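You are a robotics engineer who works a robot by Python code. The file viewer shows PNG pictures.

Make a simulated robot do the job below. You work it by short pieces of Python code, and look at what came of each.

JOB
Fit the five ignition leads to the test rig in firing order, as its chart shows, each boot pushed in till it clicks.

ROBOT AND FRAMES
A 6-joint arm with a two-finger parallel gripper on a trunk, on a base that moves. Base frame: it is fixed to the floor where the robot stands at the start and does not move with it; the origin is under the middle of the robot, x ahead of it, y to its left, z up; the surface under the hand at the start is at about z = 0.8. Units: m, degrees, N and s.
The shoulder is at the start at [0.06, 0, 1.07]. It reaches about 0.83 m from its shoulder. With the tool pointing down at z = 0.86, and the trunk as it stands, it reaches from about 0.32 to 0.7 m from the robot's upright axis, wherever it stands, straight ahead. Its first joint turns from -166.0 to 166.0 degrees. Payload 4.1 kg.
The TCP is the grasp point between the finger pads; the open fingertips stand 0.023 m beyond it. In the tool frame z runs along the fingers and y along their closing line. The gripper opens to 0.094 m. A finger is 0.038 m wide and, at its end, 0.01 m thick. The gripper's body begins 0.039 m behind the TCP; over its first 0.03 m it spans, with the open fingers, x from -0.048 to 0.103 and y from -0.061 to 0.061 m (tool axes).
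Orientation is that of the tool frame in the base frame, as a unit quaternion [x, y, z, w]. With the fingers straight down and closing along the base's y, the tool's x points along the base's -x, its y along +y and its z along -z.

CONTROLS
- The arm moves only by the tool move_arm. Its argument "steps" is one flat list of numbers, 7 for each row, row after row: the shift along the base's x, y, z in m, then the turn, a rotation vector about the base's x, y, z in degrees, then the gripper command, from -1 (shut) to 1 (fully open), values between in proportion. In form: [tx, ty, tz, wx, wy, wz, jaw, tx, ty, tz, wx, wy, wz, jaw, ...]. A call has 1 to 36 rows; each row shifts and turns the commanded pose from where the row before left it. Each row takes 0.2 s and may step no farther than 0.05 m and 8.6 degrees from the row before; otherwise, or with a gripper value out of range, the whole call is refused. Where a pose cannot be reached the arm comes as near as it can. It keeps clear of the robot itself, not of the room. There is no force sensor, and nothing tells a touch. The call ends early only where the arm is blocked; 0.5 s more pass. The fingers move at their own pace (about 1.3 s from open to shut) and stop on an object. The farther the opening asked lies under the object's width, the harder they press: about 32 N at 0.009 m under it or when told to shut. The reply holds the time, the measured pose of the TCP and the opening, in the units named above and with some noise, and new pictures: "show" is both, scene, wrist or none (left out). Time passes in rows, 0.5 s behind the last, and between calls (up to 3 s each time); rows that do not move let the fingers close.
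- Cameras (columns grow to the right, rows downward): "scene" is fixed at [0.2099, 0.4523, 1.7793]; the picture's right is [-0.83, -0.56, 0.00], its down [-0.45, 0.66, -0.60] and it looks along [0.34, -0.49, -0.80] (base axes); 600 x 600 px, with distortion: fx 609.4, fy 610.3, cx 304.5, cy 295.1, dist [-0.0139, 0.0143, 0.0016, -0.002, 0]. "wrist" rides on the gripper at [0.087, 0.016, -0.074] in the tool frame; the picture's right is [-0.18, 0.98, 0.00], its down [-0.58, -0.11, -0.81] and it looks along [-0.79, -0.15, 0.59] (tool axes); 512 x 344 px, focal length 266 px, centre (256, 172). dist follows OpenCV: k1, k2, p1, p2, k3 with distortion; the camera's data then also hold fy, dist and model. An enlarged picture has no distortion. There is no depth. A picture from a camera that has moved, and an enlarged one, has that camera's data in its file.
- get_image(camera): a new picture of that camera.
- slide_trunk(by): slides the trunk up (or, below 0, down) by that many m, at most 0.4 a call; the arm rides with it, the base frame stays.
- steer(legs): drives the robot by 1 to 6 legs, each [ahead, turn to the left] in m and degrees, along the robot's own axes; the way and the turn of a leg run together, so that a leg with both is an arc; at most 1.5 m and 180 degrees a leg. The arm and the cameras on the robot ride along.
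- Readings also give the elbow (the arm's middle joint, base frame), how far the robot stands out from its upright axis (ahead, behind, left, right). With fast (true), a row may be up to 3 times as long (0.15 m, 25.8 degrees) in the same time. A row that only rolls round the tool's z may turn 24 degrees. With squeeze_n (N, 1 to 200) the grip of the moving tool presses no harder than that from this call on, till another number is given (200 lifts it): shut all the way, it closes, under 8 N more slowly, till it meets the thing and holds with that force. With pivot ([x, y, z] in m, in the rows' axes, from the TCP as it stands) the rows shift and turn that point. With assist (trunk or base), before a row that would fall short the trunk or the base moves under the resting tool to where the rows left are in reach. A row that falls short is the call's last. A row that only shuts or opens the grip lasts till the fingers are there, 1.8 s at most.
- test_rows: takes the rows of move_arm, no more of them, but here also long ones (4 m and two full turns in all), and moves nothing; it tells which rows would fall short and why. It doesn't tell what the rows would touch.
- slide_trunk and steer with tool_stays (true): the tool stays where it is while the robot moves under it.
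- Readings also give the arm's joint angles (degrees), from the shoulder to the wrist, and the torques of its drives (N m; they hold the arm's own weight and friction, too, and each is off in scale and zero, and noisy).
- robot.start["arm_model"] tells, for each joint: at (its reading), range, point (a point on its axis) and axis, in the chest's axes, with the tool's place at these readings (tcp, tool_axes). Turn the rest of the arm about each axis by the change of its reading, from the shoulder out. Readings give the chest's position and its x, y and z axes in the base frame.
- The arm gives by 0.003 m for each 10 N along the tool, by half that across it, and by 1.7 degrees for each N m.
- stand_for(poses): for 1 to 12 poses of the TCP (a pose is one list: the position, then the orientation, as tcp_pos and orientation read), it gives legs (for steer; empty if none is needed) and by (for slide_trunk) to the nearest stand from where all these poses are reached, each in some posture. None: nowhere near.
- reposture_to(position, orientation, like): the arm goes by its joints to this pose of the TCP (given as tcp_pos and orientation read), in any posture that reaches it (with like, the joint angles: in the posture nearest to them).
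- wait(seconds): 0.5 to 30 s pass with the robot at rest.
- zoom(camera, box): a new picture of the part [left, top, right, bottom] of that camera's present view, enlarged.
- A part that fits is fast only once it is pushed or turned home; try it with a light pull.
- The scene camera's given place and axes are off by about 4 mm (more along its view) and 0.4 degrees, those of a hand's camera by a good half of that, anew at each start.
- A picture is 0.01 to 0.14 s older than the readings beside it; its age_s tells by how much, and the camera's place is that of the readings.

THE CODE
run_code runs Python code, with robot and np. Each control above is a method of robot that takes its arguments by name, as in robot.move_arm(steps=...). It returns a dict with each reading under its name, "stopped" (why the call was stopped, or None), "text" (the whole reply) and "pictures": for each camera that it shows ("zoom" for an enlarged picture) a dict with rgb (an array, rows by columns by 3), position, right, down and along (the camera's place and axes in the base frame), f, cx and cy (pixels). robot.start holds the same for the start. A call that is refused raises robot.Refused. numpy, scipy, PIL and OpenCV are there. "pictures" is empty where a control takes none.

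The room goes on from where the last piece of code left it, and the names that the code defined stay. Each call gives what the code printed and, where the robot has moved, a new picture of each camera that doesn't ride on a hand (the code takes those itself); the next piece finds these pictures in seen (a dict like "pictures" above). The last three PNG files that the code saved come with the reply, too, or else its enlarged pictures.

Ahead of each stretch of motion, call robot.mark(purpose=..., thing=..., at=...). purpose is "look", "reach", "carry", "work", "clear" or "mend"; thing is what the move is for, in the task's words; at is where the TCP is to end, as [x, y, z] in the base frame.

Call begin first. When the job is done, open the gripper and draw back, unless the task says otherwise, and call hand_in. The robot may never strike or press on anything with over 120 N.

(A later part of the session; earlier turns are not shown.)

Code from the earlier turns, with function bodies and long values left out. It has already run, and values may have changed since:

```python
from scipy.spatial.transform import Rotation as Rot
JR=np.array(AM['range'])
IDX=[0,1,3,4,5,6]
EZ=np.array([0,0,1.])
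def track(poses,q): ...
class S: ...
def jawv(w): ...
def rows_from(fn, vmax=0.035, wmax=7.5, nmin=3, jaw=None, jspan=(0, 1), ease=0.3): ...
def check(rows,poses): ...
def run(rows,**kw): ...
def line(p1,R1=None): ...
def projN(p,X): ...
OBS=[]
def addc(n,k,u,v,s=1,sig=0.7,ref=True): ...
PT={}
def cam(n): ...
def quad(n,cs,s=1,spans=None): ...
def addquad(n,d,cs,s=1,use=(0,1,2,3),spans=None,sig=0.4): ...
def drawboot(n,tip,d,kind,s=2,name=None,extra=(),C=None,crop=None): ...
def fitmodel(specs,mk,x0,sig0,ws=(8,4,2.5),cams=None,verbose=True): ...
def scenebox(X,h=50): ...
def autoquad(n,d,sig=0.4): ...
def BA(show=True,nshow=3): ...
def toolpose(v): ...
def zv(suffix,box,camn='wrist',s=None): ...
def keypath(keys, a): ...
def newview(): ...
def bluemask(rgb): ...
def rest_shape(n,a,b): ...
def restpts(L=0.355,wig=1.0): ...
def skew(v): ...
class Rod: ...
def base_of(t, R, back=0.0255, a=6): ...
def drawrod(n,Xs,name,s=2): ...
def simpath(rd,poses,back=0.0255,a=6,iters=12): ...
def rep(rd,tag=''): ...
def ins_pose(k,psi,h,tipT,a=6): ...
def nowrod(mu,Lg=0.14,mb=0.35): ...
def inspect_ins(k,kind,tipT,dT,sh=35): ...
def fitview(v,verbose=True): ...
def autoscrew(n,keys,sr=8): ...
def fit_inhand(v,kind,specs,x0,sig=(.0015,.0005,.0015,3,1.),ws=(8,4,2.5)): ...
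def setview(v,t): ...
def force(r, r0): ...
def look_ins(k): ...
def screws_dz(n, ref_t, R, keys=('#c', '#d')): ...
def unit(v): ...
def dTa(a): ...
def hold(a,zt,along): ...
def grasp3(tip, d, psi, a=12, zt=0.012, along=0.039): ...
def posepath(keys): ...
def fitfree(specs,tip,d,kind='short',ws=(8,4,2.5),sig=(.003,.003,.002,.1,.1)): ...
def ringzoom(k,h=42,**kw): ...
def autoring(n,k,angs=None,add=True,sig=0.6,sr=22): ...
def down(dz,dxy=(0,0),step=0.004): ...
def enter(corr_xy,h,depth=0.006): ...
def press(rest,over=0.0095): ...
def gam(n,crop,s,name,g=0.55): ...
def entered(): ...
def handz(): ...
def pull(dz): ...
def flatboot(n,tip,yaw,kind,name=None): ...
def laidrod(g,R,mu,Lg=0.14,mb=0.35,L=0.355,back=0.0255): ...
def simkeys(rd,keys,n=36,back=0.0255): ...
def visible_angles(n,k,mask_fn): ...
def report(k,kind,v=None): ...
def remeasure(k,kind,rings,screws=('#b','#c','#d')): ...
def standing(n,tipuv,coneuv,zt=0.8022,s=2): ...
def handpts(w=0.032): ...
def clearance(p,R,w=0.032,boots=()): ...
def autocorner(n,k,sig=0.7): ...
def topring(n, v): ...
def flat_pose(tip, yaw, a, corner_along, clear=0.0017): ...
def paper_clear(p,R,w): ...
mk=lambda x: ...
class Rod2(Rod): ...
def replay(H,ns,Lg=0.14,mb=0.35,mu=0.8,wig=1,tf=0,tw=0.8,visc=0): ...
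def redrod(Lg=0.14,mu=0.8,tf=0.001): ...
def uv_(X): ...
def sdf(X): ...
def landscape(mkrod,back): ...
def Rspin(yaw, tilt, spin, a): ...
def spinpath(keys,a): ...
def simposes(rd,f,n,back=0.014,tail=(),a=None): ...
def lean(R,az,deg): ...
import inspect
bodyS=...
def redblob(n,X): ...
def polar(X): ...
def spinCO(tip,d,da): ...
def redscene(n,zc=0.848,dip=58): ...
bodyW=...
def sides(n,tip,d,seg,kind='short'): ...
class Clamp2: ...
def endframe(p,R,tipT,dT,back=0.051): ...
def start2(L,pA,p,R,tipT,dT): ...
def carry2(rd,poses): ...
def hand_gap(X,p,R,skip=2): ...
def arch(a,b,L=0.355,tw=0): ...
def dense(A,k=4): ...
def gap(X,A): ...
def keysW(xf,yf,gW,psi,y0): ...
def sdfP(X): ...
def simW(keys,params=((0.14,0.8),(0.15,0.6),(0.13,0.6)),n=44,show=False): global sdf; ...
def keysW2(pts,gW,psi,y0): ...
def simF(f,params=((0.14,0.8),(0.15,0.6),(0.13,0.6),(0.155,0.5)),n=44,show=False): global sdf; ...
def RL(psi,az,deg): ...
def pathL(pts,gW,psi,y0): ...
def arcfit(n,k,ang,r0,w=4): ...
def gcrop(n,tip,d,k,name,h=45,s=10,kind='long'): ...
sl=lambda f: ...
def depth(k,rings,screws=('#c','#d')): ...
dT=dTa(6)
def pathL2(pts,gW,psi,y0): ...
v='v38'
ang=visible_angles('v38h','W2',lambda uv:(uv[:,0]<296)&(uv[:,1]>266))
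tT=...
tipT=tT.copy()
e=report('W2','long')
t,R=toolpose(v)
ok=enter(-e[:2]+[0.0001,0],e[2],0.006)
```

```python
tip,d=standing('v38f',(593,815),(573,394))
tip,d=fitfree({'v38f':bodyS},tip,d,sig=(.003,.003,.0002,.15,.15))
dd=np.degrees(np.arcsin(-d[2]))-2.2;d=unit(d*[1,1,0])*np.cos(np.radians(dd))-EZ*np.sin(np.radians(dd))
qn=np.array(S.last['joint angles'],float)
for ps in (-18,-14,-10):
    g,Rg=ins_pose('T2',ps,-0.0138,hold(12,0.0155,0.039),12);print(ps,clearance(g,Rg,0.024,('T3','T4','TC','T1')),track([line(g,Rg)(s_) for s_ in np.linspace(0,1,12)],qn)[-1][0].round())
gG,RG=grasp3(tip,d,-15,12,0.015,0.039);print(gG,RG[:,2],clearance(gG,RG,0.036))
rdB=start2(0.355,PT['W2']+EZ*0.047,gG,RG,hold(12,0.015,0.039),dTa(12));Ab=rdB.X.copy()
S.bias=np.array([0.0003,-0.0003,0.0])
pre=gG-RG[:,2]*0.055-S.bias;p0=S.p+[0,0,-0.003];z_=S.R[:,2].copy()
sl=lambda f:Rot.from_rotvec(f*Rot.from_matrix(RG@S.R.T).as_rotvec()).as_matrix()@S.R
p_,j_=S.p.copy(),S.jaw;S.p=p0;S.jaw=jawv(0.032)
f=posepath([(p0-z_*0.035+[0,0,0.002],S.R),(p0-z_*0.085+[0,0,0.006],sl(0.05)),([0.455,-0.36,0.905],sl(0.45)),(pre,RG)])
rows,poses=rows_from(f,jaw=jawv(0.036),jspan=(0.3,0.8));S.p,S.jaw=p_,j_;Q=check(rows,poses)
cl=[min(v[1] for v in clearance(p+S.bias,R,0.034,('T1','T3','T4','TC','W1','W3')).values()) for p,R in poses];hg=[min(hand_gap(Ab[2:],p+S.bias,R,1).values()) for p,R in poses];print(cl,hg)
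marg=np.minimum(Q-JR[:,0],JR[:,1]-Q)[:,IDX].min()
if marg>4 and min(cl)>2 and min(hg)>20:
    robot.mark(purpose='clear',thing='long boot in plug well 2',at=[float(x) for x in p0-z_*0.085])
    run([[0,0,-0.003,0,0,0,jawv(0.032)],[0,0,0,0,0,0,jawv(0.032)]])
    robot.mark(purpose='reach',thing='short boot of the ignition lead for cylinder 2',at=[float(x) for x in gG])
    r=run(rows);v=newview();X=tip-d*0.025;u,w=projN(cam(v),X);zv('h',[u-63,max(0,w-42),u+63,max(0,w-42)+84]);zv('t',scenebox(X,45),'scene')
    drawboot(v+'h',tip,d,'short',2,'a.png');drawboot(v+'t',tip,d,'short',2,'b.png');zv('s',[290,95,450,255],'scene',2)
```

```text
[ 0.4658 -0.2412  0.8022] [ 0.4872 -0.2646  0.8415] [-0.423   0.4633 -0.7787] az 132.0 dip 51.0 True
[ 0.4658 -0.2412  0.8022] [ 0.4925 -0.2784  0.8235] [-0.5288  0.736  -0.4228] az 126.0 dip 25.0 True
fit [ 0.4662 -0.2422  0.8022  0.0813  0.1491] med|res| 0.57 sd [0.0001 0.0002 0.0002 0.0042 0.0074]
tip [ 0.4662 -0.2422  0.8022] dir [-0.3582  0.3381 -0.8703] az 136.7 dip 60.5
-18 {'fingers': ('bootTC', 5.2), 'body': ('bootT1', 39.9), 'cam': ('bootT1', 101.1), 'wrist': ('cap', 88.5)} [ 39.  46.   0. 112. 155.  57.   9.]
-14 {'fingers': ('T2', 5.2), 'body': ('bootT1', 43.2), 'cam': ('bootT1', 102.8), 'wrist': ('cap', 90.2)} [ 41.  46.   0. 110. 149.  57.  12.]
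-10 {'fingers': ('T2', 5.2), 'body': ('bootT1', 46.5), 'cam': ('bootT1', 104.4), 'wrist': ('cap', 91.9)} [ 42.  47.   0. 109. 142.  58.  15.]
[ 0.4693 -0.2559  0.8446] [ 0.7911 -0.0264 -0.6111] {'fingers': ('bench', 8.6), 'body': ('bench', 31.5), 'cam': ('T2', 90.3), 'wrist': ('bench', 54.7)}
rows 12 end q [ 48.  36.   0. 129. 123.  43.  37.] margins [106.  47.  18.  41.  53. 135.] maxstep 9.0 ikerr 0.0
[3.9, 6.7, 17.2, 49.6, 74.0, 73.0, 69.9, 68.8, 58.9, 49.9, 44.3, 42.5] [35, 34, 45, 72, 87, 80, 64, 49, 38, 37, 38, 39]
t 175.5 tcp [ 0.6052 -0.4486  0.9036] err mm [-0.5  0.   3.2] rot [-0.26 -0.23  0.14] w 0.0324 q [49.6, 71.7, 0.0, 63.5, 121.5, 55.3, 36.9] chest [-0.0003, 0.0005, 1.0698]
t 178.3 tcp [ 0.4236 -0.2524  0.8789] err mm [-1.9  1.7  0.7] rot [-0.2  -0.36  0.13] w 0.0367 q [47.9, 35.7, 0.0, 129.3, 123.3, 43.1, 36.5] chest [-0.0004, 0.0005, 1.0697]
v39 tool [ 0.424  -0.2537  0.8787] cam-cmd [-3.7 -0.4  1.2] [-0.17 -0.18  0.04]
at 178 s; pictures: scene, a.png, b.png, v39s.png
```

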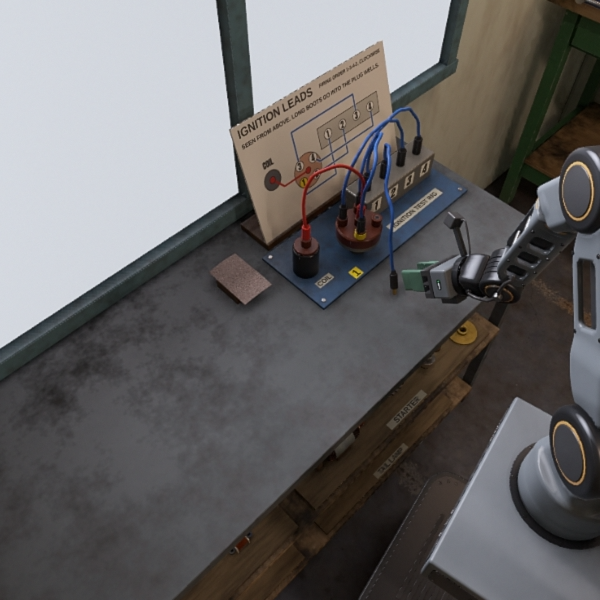

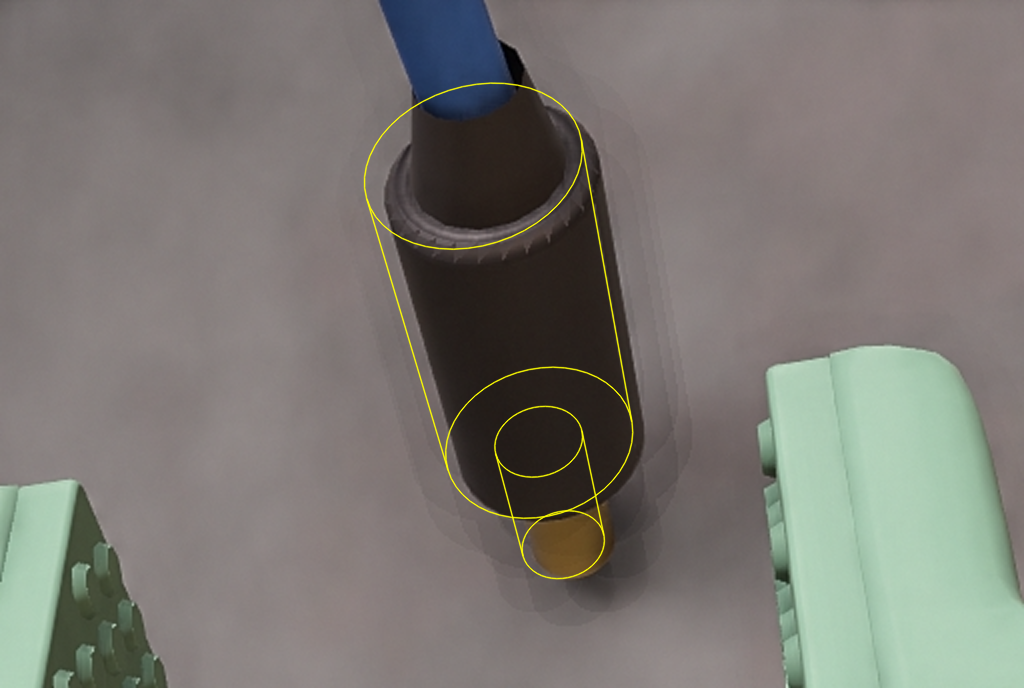

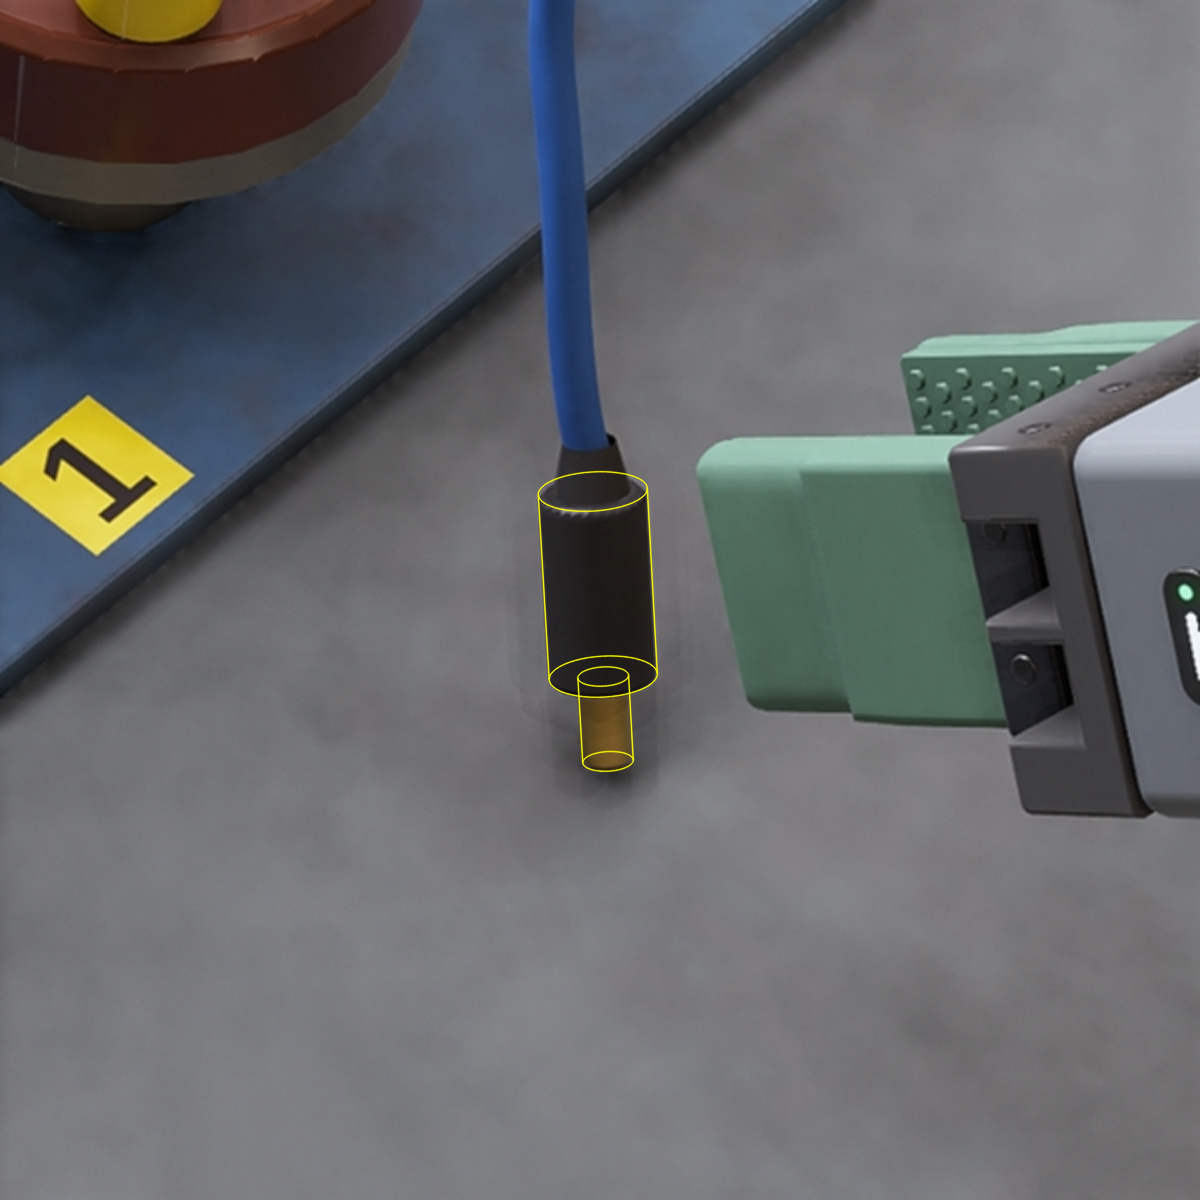

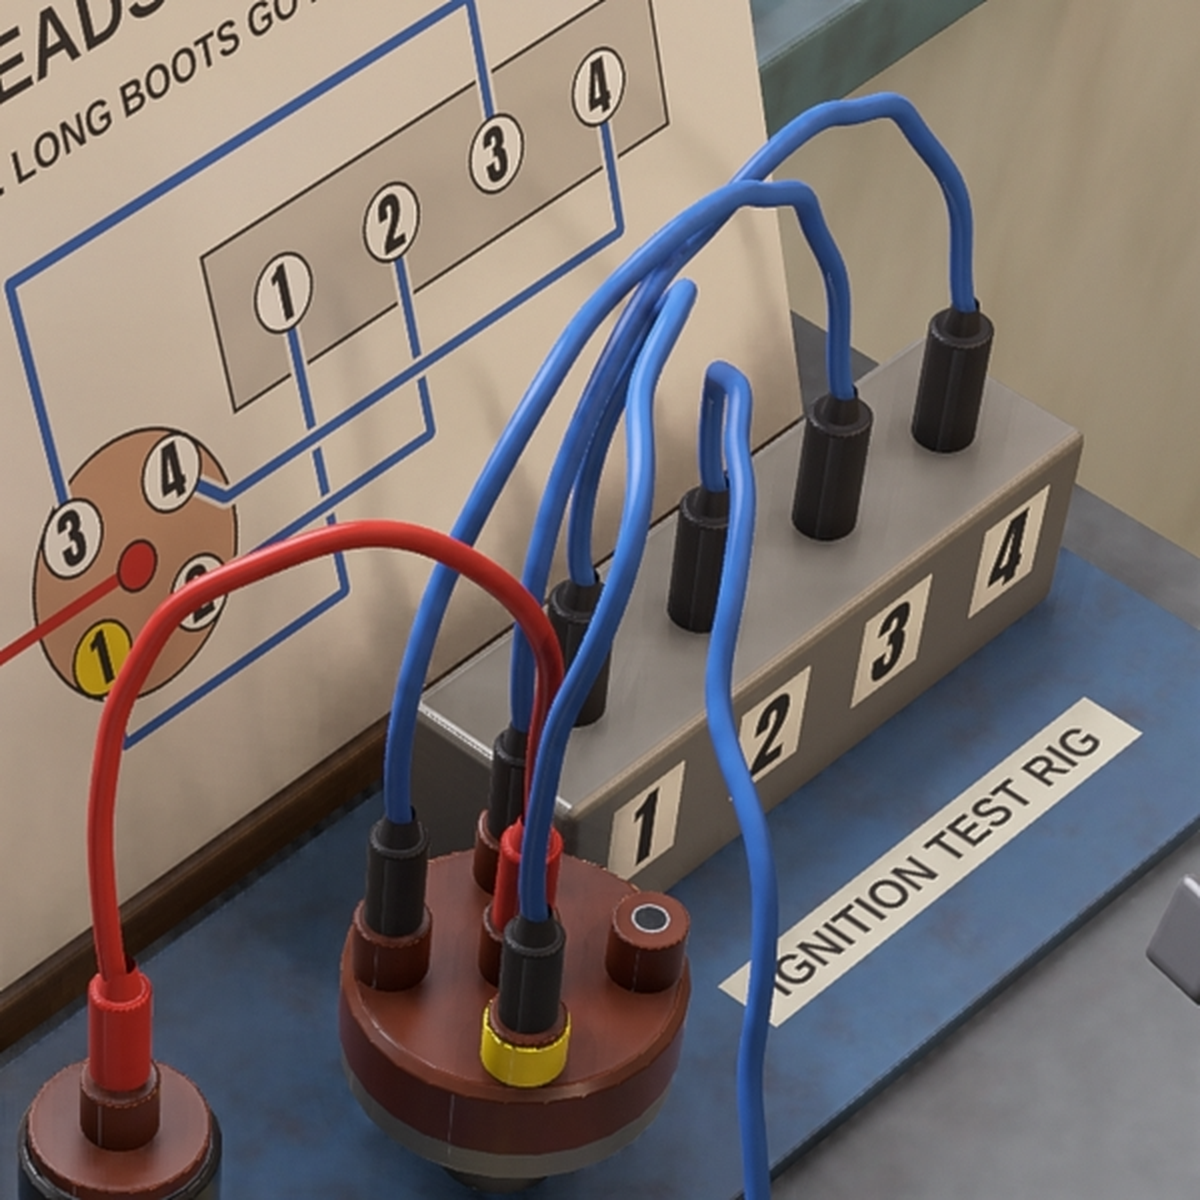

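```python
v='v39'
for k,(u,w) in {'#c':(1115,388),'#d':(1035,429)}.items(): addc('v39t',k,u,w,2,0.8,False)
fitview(v)
tip,d=fitfree({v+'h':bodyW,v+'t':bodyS},tip,d,ws=(14,8,4,2.5));drawboot(v+'h',tip,d,'short',2,'a.png')
gG,RG=grasp3(tip,d,-15,12,0.015,0.039);S.bias=np.array([0.0002,0.0003,0.001]);g=gG-S.bias;print(gG,S.R.T@(g-S.p),np.degrees(Rot.from_matrix(RG@S.R.T).magnitude()),clearance(gG,RG,0.036))
if 0.8<tip[2]<0.8045 and np.abs((S.R.T@(g-S.p))[:2]).max()<0.006:
    rows,poses=rows_from(posepath([(g-RG[:,2]*0.028,RG),(g,RG)]),vmax=0.02,nmin=5,jaw=jawv(0.03),jspan=(0.4,1));check(rows,poses)
    r=run(list(rows)+[[0,0,0,0,0,0,-1]])
    v=newview();zv('i',[215,105,305,200]);zv('t',scenebox(gG,45),'scene');zv('p',scenebox(tip,25),'scene');t,R=toolpose(v)
    tipT=hold(12,0.015,0.039);dT=dTa(12);drawboot(v+'i',t+R@tipT,R@dT,'short',2,'b.png');drawboot(v+'t',t+R@tipT,R@dT,'short',2,'c.png')
```

```text
view v39 [0.58 0.07 0.06] [ 0.  0. -0.] res [ 0.4 -0.  -0.2  0.1] true-cmd [-0.88  0.47  0.61]
fit [ 0.4664 -0.2426  0.8008  0.0033 -0.    ] med|res| 0.37 sd [0.0001 0.0001 0.0001 0.0021 0.0017]
tip [ 0.4664 -0.2426  0.8008] dir [-0.3792  0.3611 -0.8519] az 136.4 dip 58.4
[ 0.4693 -0.2563  0.8431] [-0.0014  0.0016  0.0566] 0.18808956857395653 {'fingers': ('bench', 7.1), 'body': ('bench', 29.8), 'cam': ('T2', 89.8), 'wrist': ('bench', 52.9)}
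rows 5 end q [ 43.  45.   0. 120. 129.  42.  36.] margins [116.  73.  19.  35.  72. 135.] maxstep 2.0 ikerr 0.0
t 180.5 tcp [ 0.4699 -0.2556  0.8428] err mm [0.8 1.  0.7] rot [-0.03 -0.05 -0.11] w 0.0139 q [43.1, 44.6, 0.0, 120.3, 128.9, 42.1, 35.5] chest [-0.0003, 0.0005, 1.0697]
v40 tool [ 0.4692 -0.2565  0.8432] cam-cmd [-1.1 -1.5  1.8] [ 0.15 -0.03 -0.04]
at 181 s; pictures: scene, a.png, b.png, c.png
```

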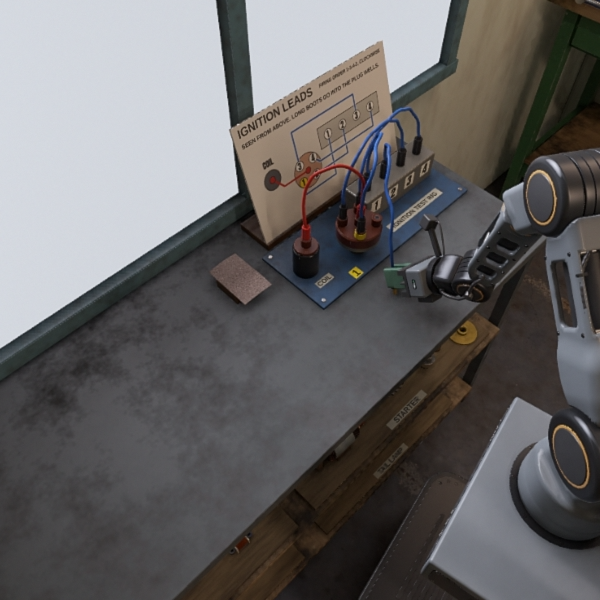

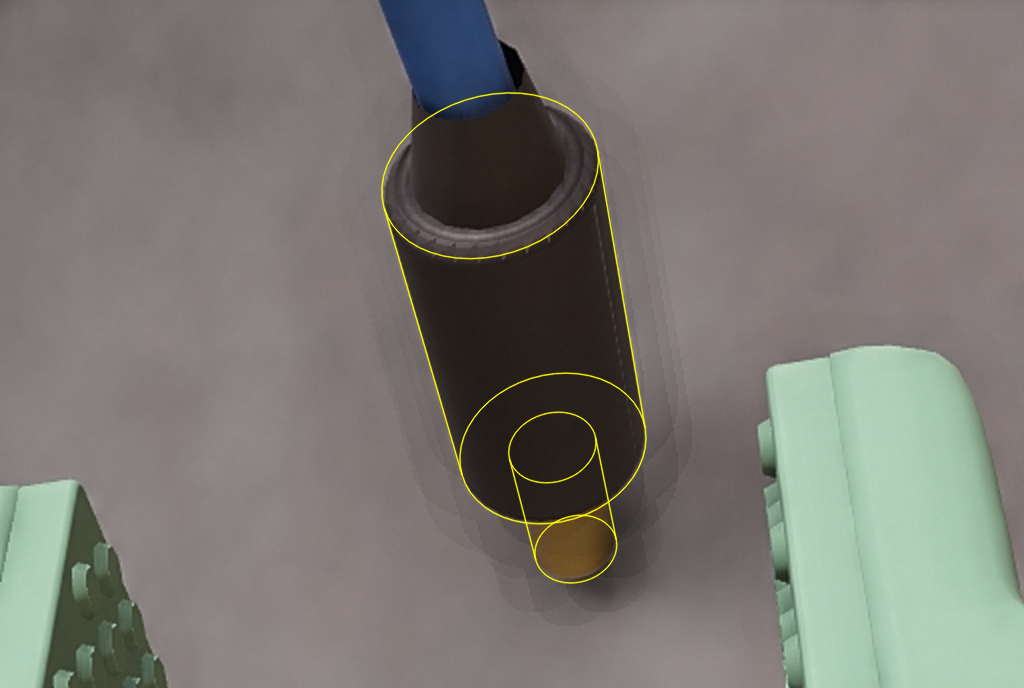

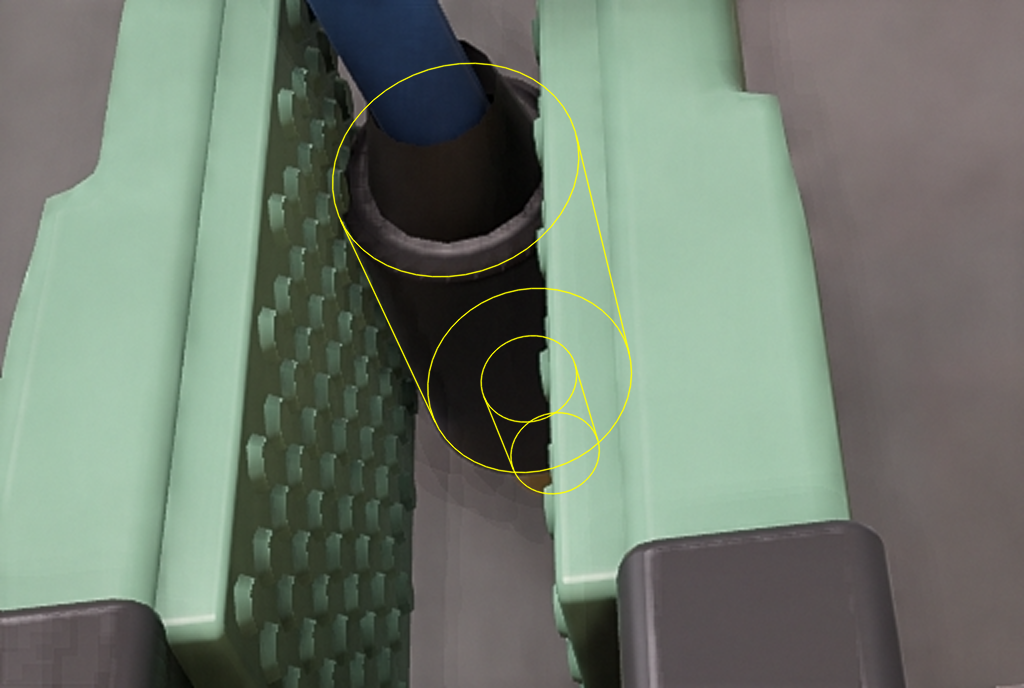

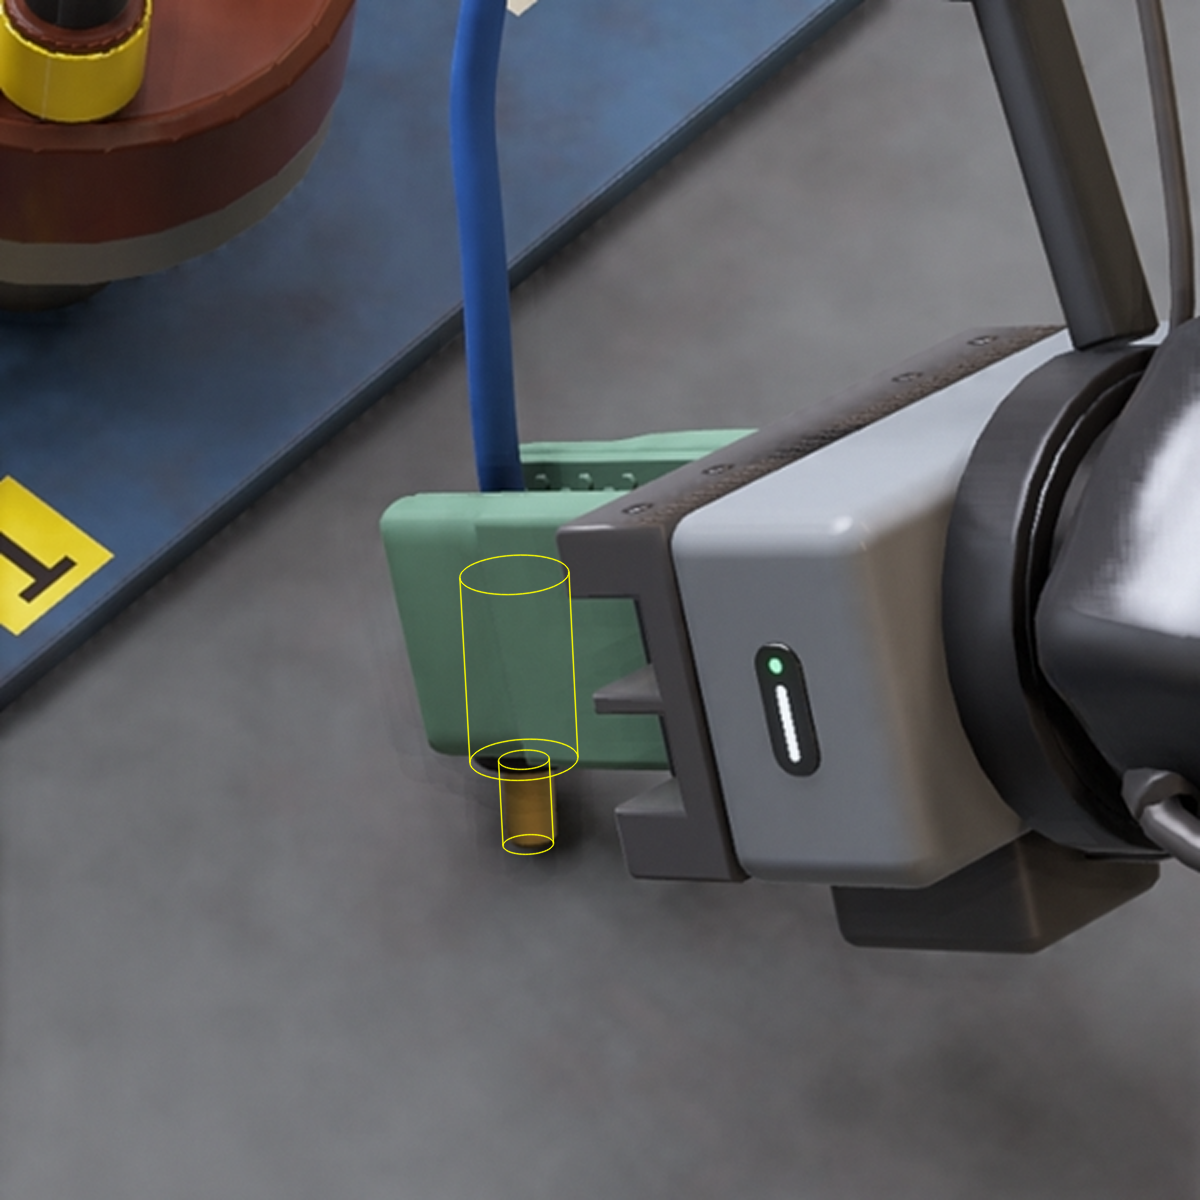

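```python
v='v40'
for k,(u,w) in {'#a':(982,342),'#b':(906,378),'#c':(716,470),'#d':(635,510)}.items(): addc('v40t',k,u,w,2,0.8,False)
fitview(v);t,R=toolpose(v)
sp={'v40i':[('side',1,1,.016,.019),('rim',1,0,10,80,0.001),('rim',0,0,5,40,0.0007)],'v40p':[('side',0,0,.002,.008),('side',0,1,.002,.008),('rim',0,0,-70,70,0.0007)]}
x,tipT,dT=fit_inhand(v,'short',sp,np.r_[hold(12,0.015,0.039),12,0],sig=(.001,.0003,.001,0.6,0.3),ws=(6,3,2.5));print((tipT-hold(12,0.015,0.039))*1000,dT)
aR=float(np.clip(x[3],11.3,12.7));dT=dTa(aR);psi=-13;S.bias=np.array([0.0006,-0.0015,0.0012])
g,Rg=ins_pose('T2',psi,0.004,tipT,aR);g=g-S.bias
sl=lambda f:Rot.from_rotvec(f*Rot.from_matrix(Rg@S.R.T).as_rotvec()).as_matrix()@S.R
f=posepath([(S.p+[0.003,-0.006,0.03],sl(0.1)),((0.493,-0.285,0.93),sl(0.7)),(g+[-0.024,0.006,0.011],Rg),(g+[0,0,0.006],Rg)])
rows,poses=rows_from(f,vmax=0.025,wmax=6);Q=check(rows,poses)
cl=[min(v[1] for v in clearance(p+S.bias,R,0.014,('T1','T3','T4','CO','TC')).values()) for p,R in poses];tc=[round(float(sdf((p+S.bias+R@tipT)[None]).min())*1000) for p,R in poses];print(cl,tc)
marg=np.minimum(Q-JR[:,0],JR[:,1]-Q)[:,IDX].min()
if marg>4 and min(cl)>7 and min(tc[1:])>7 and np.abs(tipT-hold(12,0.015,0.039)).max()<0.002:
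    robot.mark(purpose='carry',thing='short boot of the ignition lead to tower 2',at=[float(x) for x in g])
    r=run(list(rows)+down(-0.006,step=0.003));rfree=r;v=newview();inspect_ins('T2','short',tipT,dT)
```

```text
view v40 [ 0.29 -0.13  0.27] [-0.  0. -0.] res [-0.4 -0.1 -0.2  0.4  0.3  0.3  0.3 -0.4] true-cmd [ 0.37 -0.05  1.37]
fit [-0.0378  0.001   0.023  14.3166  2.8838] med|res| 0.78 sd [0.0001 0.0002 0.0001 0.3896 0.674 ]
[ 0.3695  0.9804 -0.1561] [-0.9677  0.0503  0.247 ]
rows 11 end q [ 41.  42.   0. 111. 146.  55.  15.] margins [120.  74.  24.  18.  58. 136.] maxstep 5.0 ikerr 0.0
[14.3, 25.7, 44.6, 43.6, 46.1, 41.6, 38.0, 30.8, 23.8, 15.2, 11.6] [5, 16, 34, 53, 59, 47, 36, 26, 15, 11, 10]
t 183.4 tcp [ 0.5475 -0.3106  0.9471] err mm [-0.1  0.4  1.6] rot [ 0.01 -0.2   0.09] w 0.0139 q [40.3, 43.1, 0.0, 111.1, 146.9, 55.1, 14.1] chest [-0.0003, 0.0005, 1.0697]
v41 tool [ 0.5474 -0.3112  0.9471] cam-cmd [-1.7  0.8  2.3] [ 0.05 -0.14  0.  ]
tip - socket mm [-0.74  1.29  4.44] axis [ 0.0024  0.001  -1.    ]
at 183 s; pictures: scene, a.png, b.png, c.png
```

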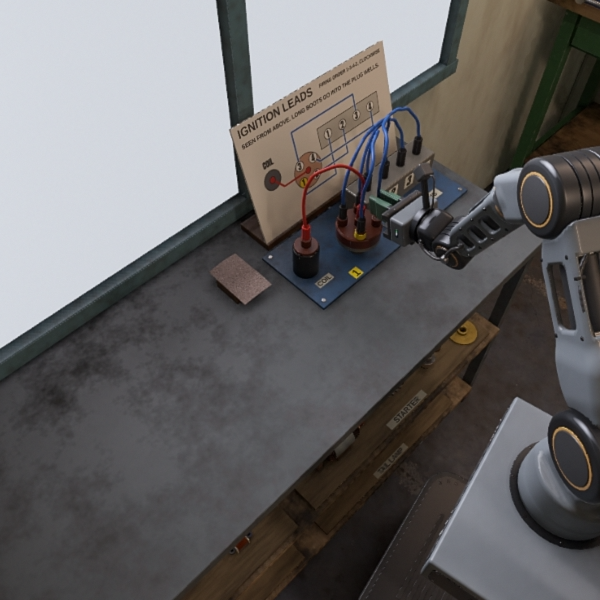

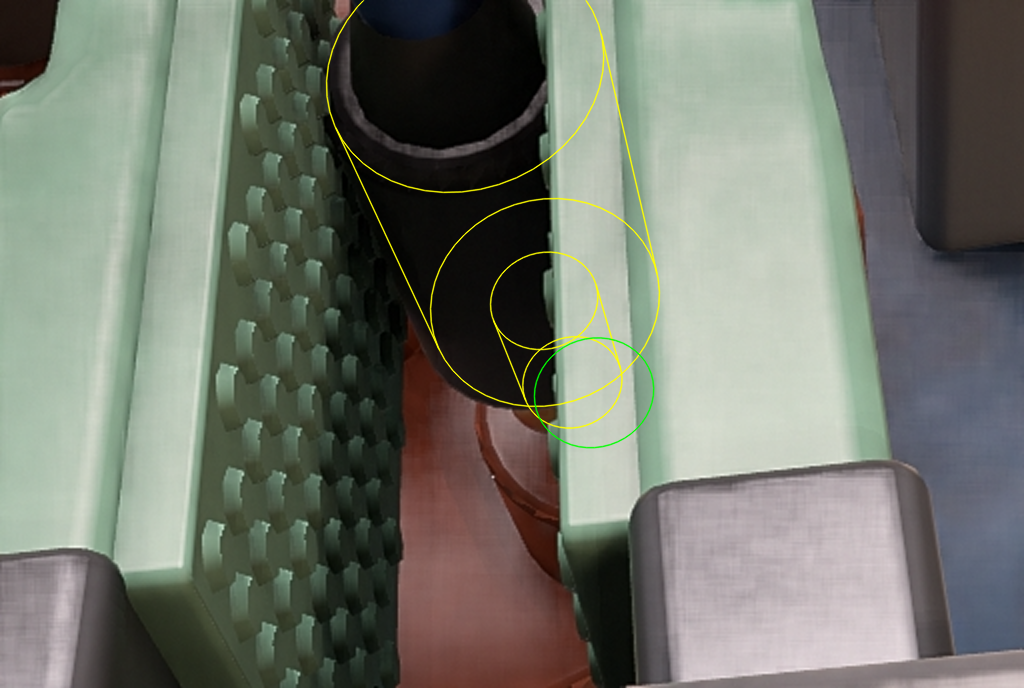

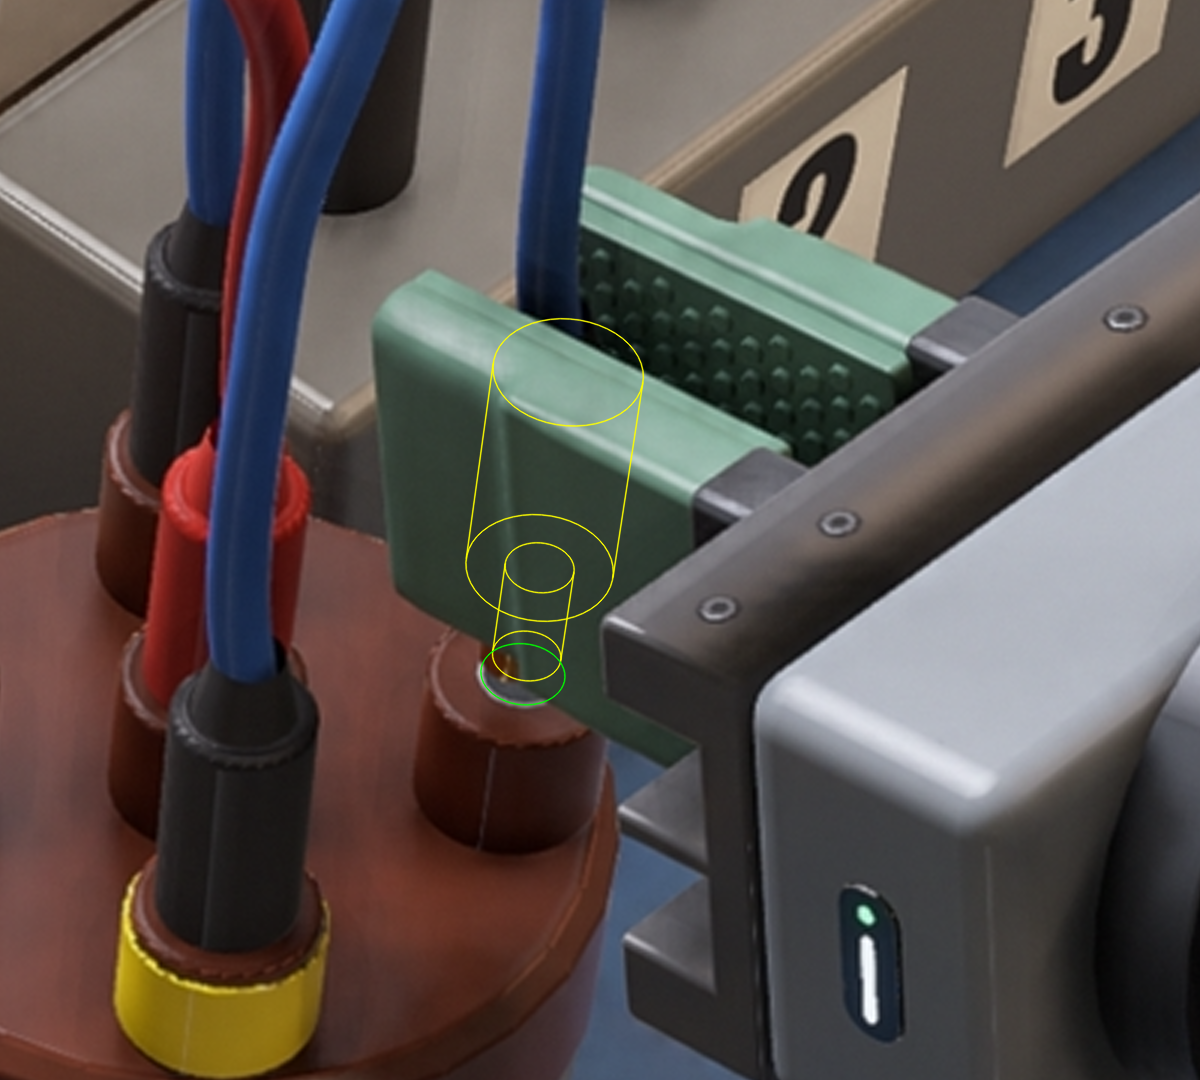

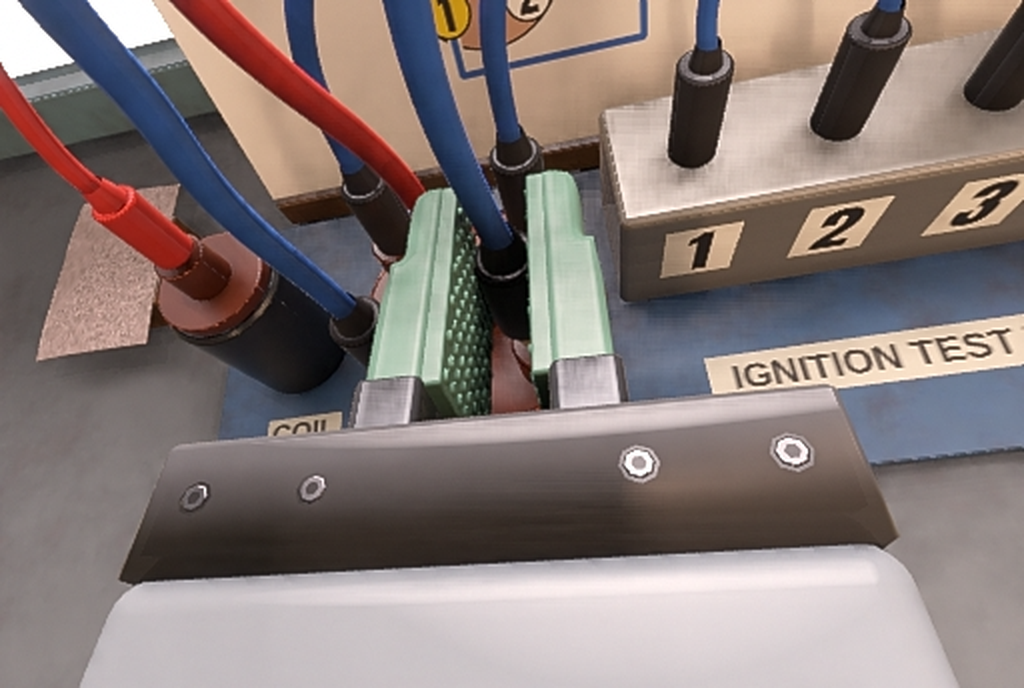

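```python
print({k:v_.round(4).tolist() for k,v_ in PT.items() if k[0] not in 'TW#'})
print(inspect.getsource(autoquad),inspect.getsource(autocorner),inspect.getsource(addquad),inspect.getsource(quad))
v='v41';zv('L',[320,90,460,183],s=2);zv('R',[335,150,425,210],s=2)
t,R=toolpose('v40')
x,tipT,dT=fit_inhand('v40','short',{'v40i':[('rim',1,0,10,70,0.001),('rim',0,0,5,40,0.0007)],'v40p':[('side',0,0,.002,.008),('side',0,1,.002,.008),('rim',0,0,-70,70,0.0007)]},np.r_[hold(12,0.0143,0.039),12,0],sig=(.001,.00002,.001,0.1,0.02),ws=(4,3,2.5))
drawboot('v40p',t+R@tipT,R@dT,'short',3,'b.png',crop=(170,100,430,380));print(tipT)
```

```text
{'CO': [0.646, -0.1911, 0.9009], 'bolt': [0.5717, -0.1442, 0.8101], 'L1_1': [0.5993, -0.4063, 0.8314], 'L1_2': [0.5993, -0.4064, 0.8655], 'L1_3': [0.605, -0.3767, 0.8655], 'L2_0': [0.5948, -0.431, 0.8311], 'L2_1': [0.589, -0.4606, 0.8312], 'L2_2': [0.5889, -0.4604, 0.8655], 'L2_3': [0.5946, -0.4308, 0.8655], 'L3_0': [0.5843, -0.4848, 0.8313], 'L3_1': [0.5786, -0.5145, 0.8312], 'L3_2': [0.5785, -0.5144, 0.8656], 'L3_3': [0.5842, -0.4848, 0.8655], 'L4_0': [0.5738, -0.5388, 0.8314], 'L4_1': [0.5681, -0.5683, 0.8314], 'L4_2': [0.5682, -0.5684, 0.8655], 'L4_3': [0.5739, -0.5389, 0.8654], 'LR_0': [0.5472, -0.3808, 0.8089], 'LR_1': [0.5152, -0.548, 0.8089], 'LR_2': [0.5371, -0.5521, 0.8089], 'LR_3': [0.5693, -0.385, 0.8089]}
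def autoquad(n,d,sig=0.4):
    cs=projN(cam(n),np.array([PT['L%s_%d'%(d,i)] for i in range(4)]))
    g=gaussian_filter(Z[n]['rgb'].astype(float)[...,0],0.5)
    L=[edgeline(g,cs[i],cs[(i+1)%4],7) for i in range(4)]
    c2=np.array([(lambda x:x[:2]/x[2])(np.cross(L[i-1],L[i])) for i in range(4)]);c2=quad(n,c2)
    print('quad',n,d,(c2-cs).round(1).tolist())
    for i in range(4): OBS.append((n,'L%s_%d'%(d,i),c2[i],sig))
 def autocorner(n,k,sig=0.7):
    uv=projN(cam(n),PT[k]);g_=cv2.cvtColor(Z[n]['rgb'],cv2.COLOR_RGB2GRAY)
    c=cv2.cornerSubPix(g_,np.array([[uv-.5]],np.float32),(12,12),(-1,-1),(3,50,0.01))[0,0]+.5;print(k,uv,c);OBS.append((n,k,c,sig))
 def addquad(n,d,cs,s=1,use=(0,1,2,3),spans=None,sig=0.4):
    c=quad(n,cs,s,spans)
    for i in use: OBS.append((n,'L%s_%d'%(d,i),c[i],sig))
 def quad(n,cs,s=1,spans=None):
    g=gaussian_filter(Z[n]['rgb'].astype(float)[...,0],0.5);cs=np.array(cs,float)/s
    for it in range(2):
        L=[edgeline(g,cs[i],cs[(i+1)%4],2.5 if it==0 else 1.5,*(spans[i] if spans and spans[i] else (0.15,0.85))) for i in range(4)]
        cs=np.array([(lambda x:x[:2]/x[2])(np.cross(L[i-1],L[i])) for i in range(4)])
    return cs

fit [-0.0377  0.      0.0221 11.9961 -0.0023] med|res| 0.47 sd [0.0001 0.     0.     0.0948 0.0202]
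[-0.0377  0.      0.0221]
at 183 s; pictures: v41L.png, v41R.png, b.png
```

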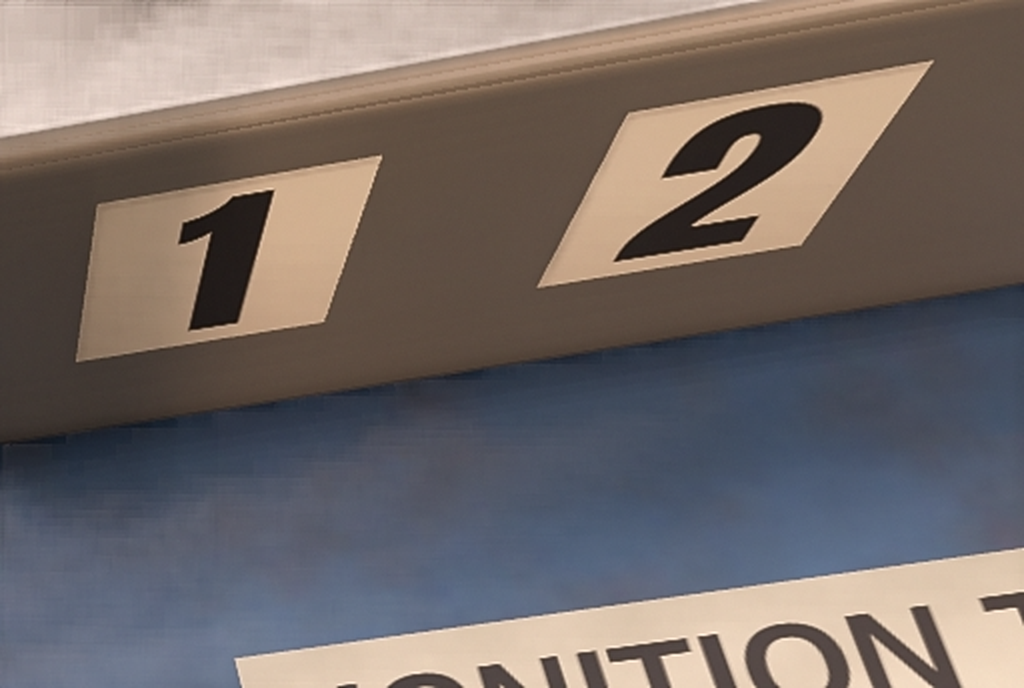

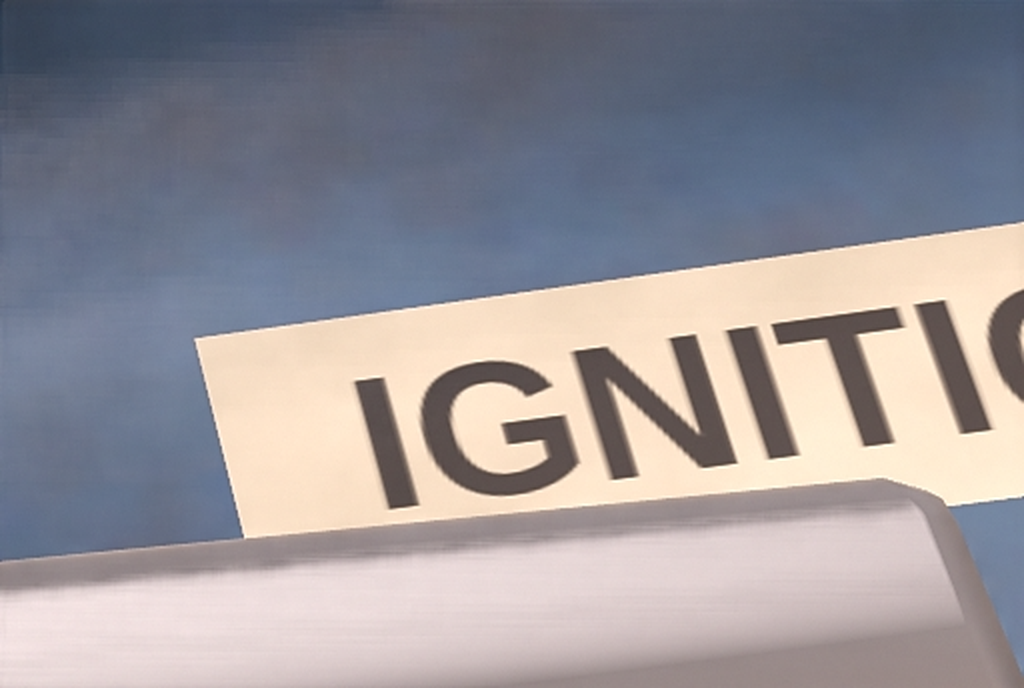

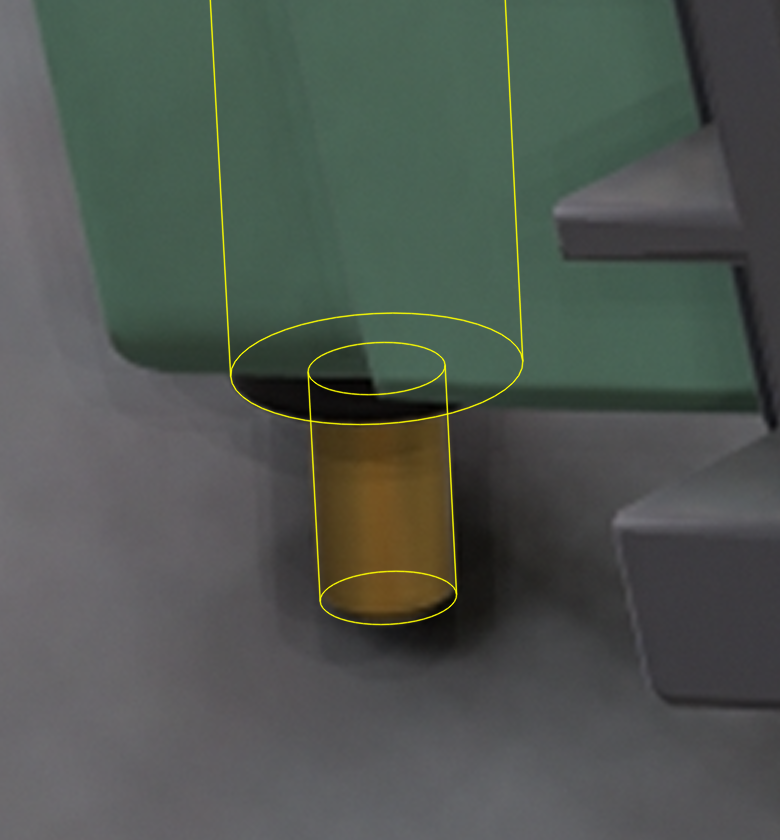

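```python
addquad('v41L','1',[(77,361),(326,322),(382,155),(97,204)],2,use=(1,2,3),sig=0.6);addquad('v41L','2',[(537,288),(802,245),(934,60),(627,112)],2,sig=0.6)
addc('v41R','LR_3',194,339,2,0.8,False)
for k,(u,w) in {'#b':(1124,318),'#c':(838,523),'#d':(717,609)}.items(): addc('v41t',k,u+360,w+360,3,0.7,False)
fitview('v41');dT=dTa(12);e=report('T2','short','v41')
zv('q',scenebox(PT['T2']+EZ*0.004,18),'scene');t,R=toolpose('v41');gcrop('v41q',t+R@tipT,R@dT,'T2','c.png',110,4,'short')
drawboot('v41h',t+R@tipT,R@dT,'short',5,'a.png',[(PT['T2'],EZ,0.00462),(PT['T2']-EZ*0.0005,EZ,0.0105)],crop=(190,140,350,300))
t_,R_=toolpose('v33');drawboot('v33h',t_+R_@np.array([-0.0379,-0.0001,0.0235]),R_@dTa(12.4),'short',5,'b.png',[(PT['T1'],EZ,0.00462),(PT['T1']-EZ*0.0005,EZ,0.0105)],crop=(190,140,350,300))
```

```text
view v41 [0.96 0.67 0.54] [-0.01 -0.03 -0.05] res [-0.   0.   0.6 -0.1 -0.5  0.1  0.4 -0.1  0.6  0.2  0.5  0.3 -0.2  0.3 -1.5 -1.   0.3 -0.2  0.  -0.1  0.   0. ] true-cmd [0.72 0.42 2.15]
tip - socket mm [-0.32  3.05  5.28] axis [-0.0089  0.0035 -1.    ] bias [0.72 0.42 2.15]
at 183 s; pictures: c.png, a.png, b.png
```

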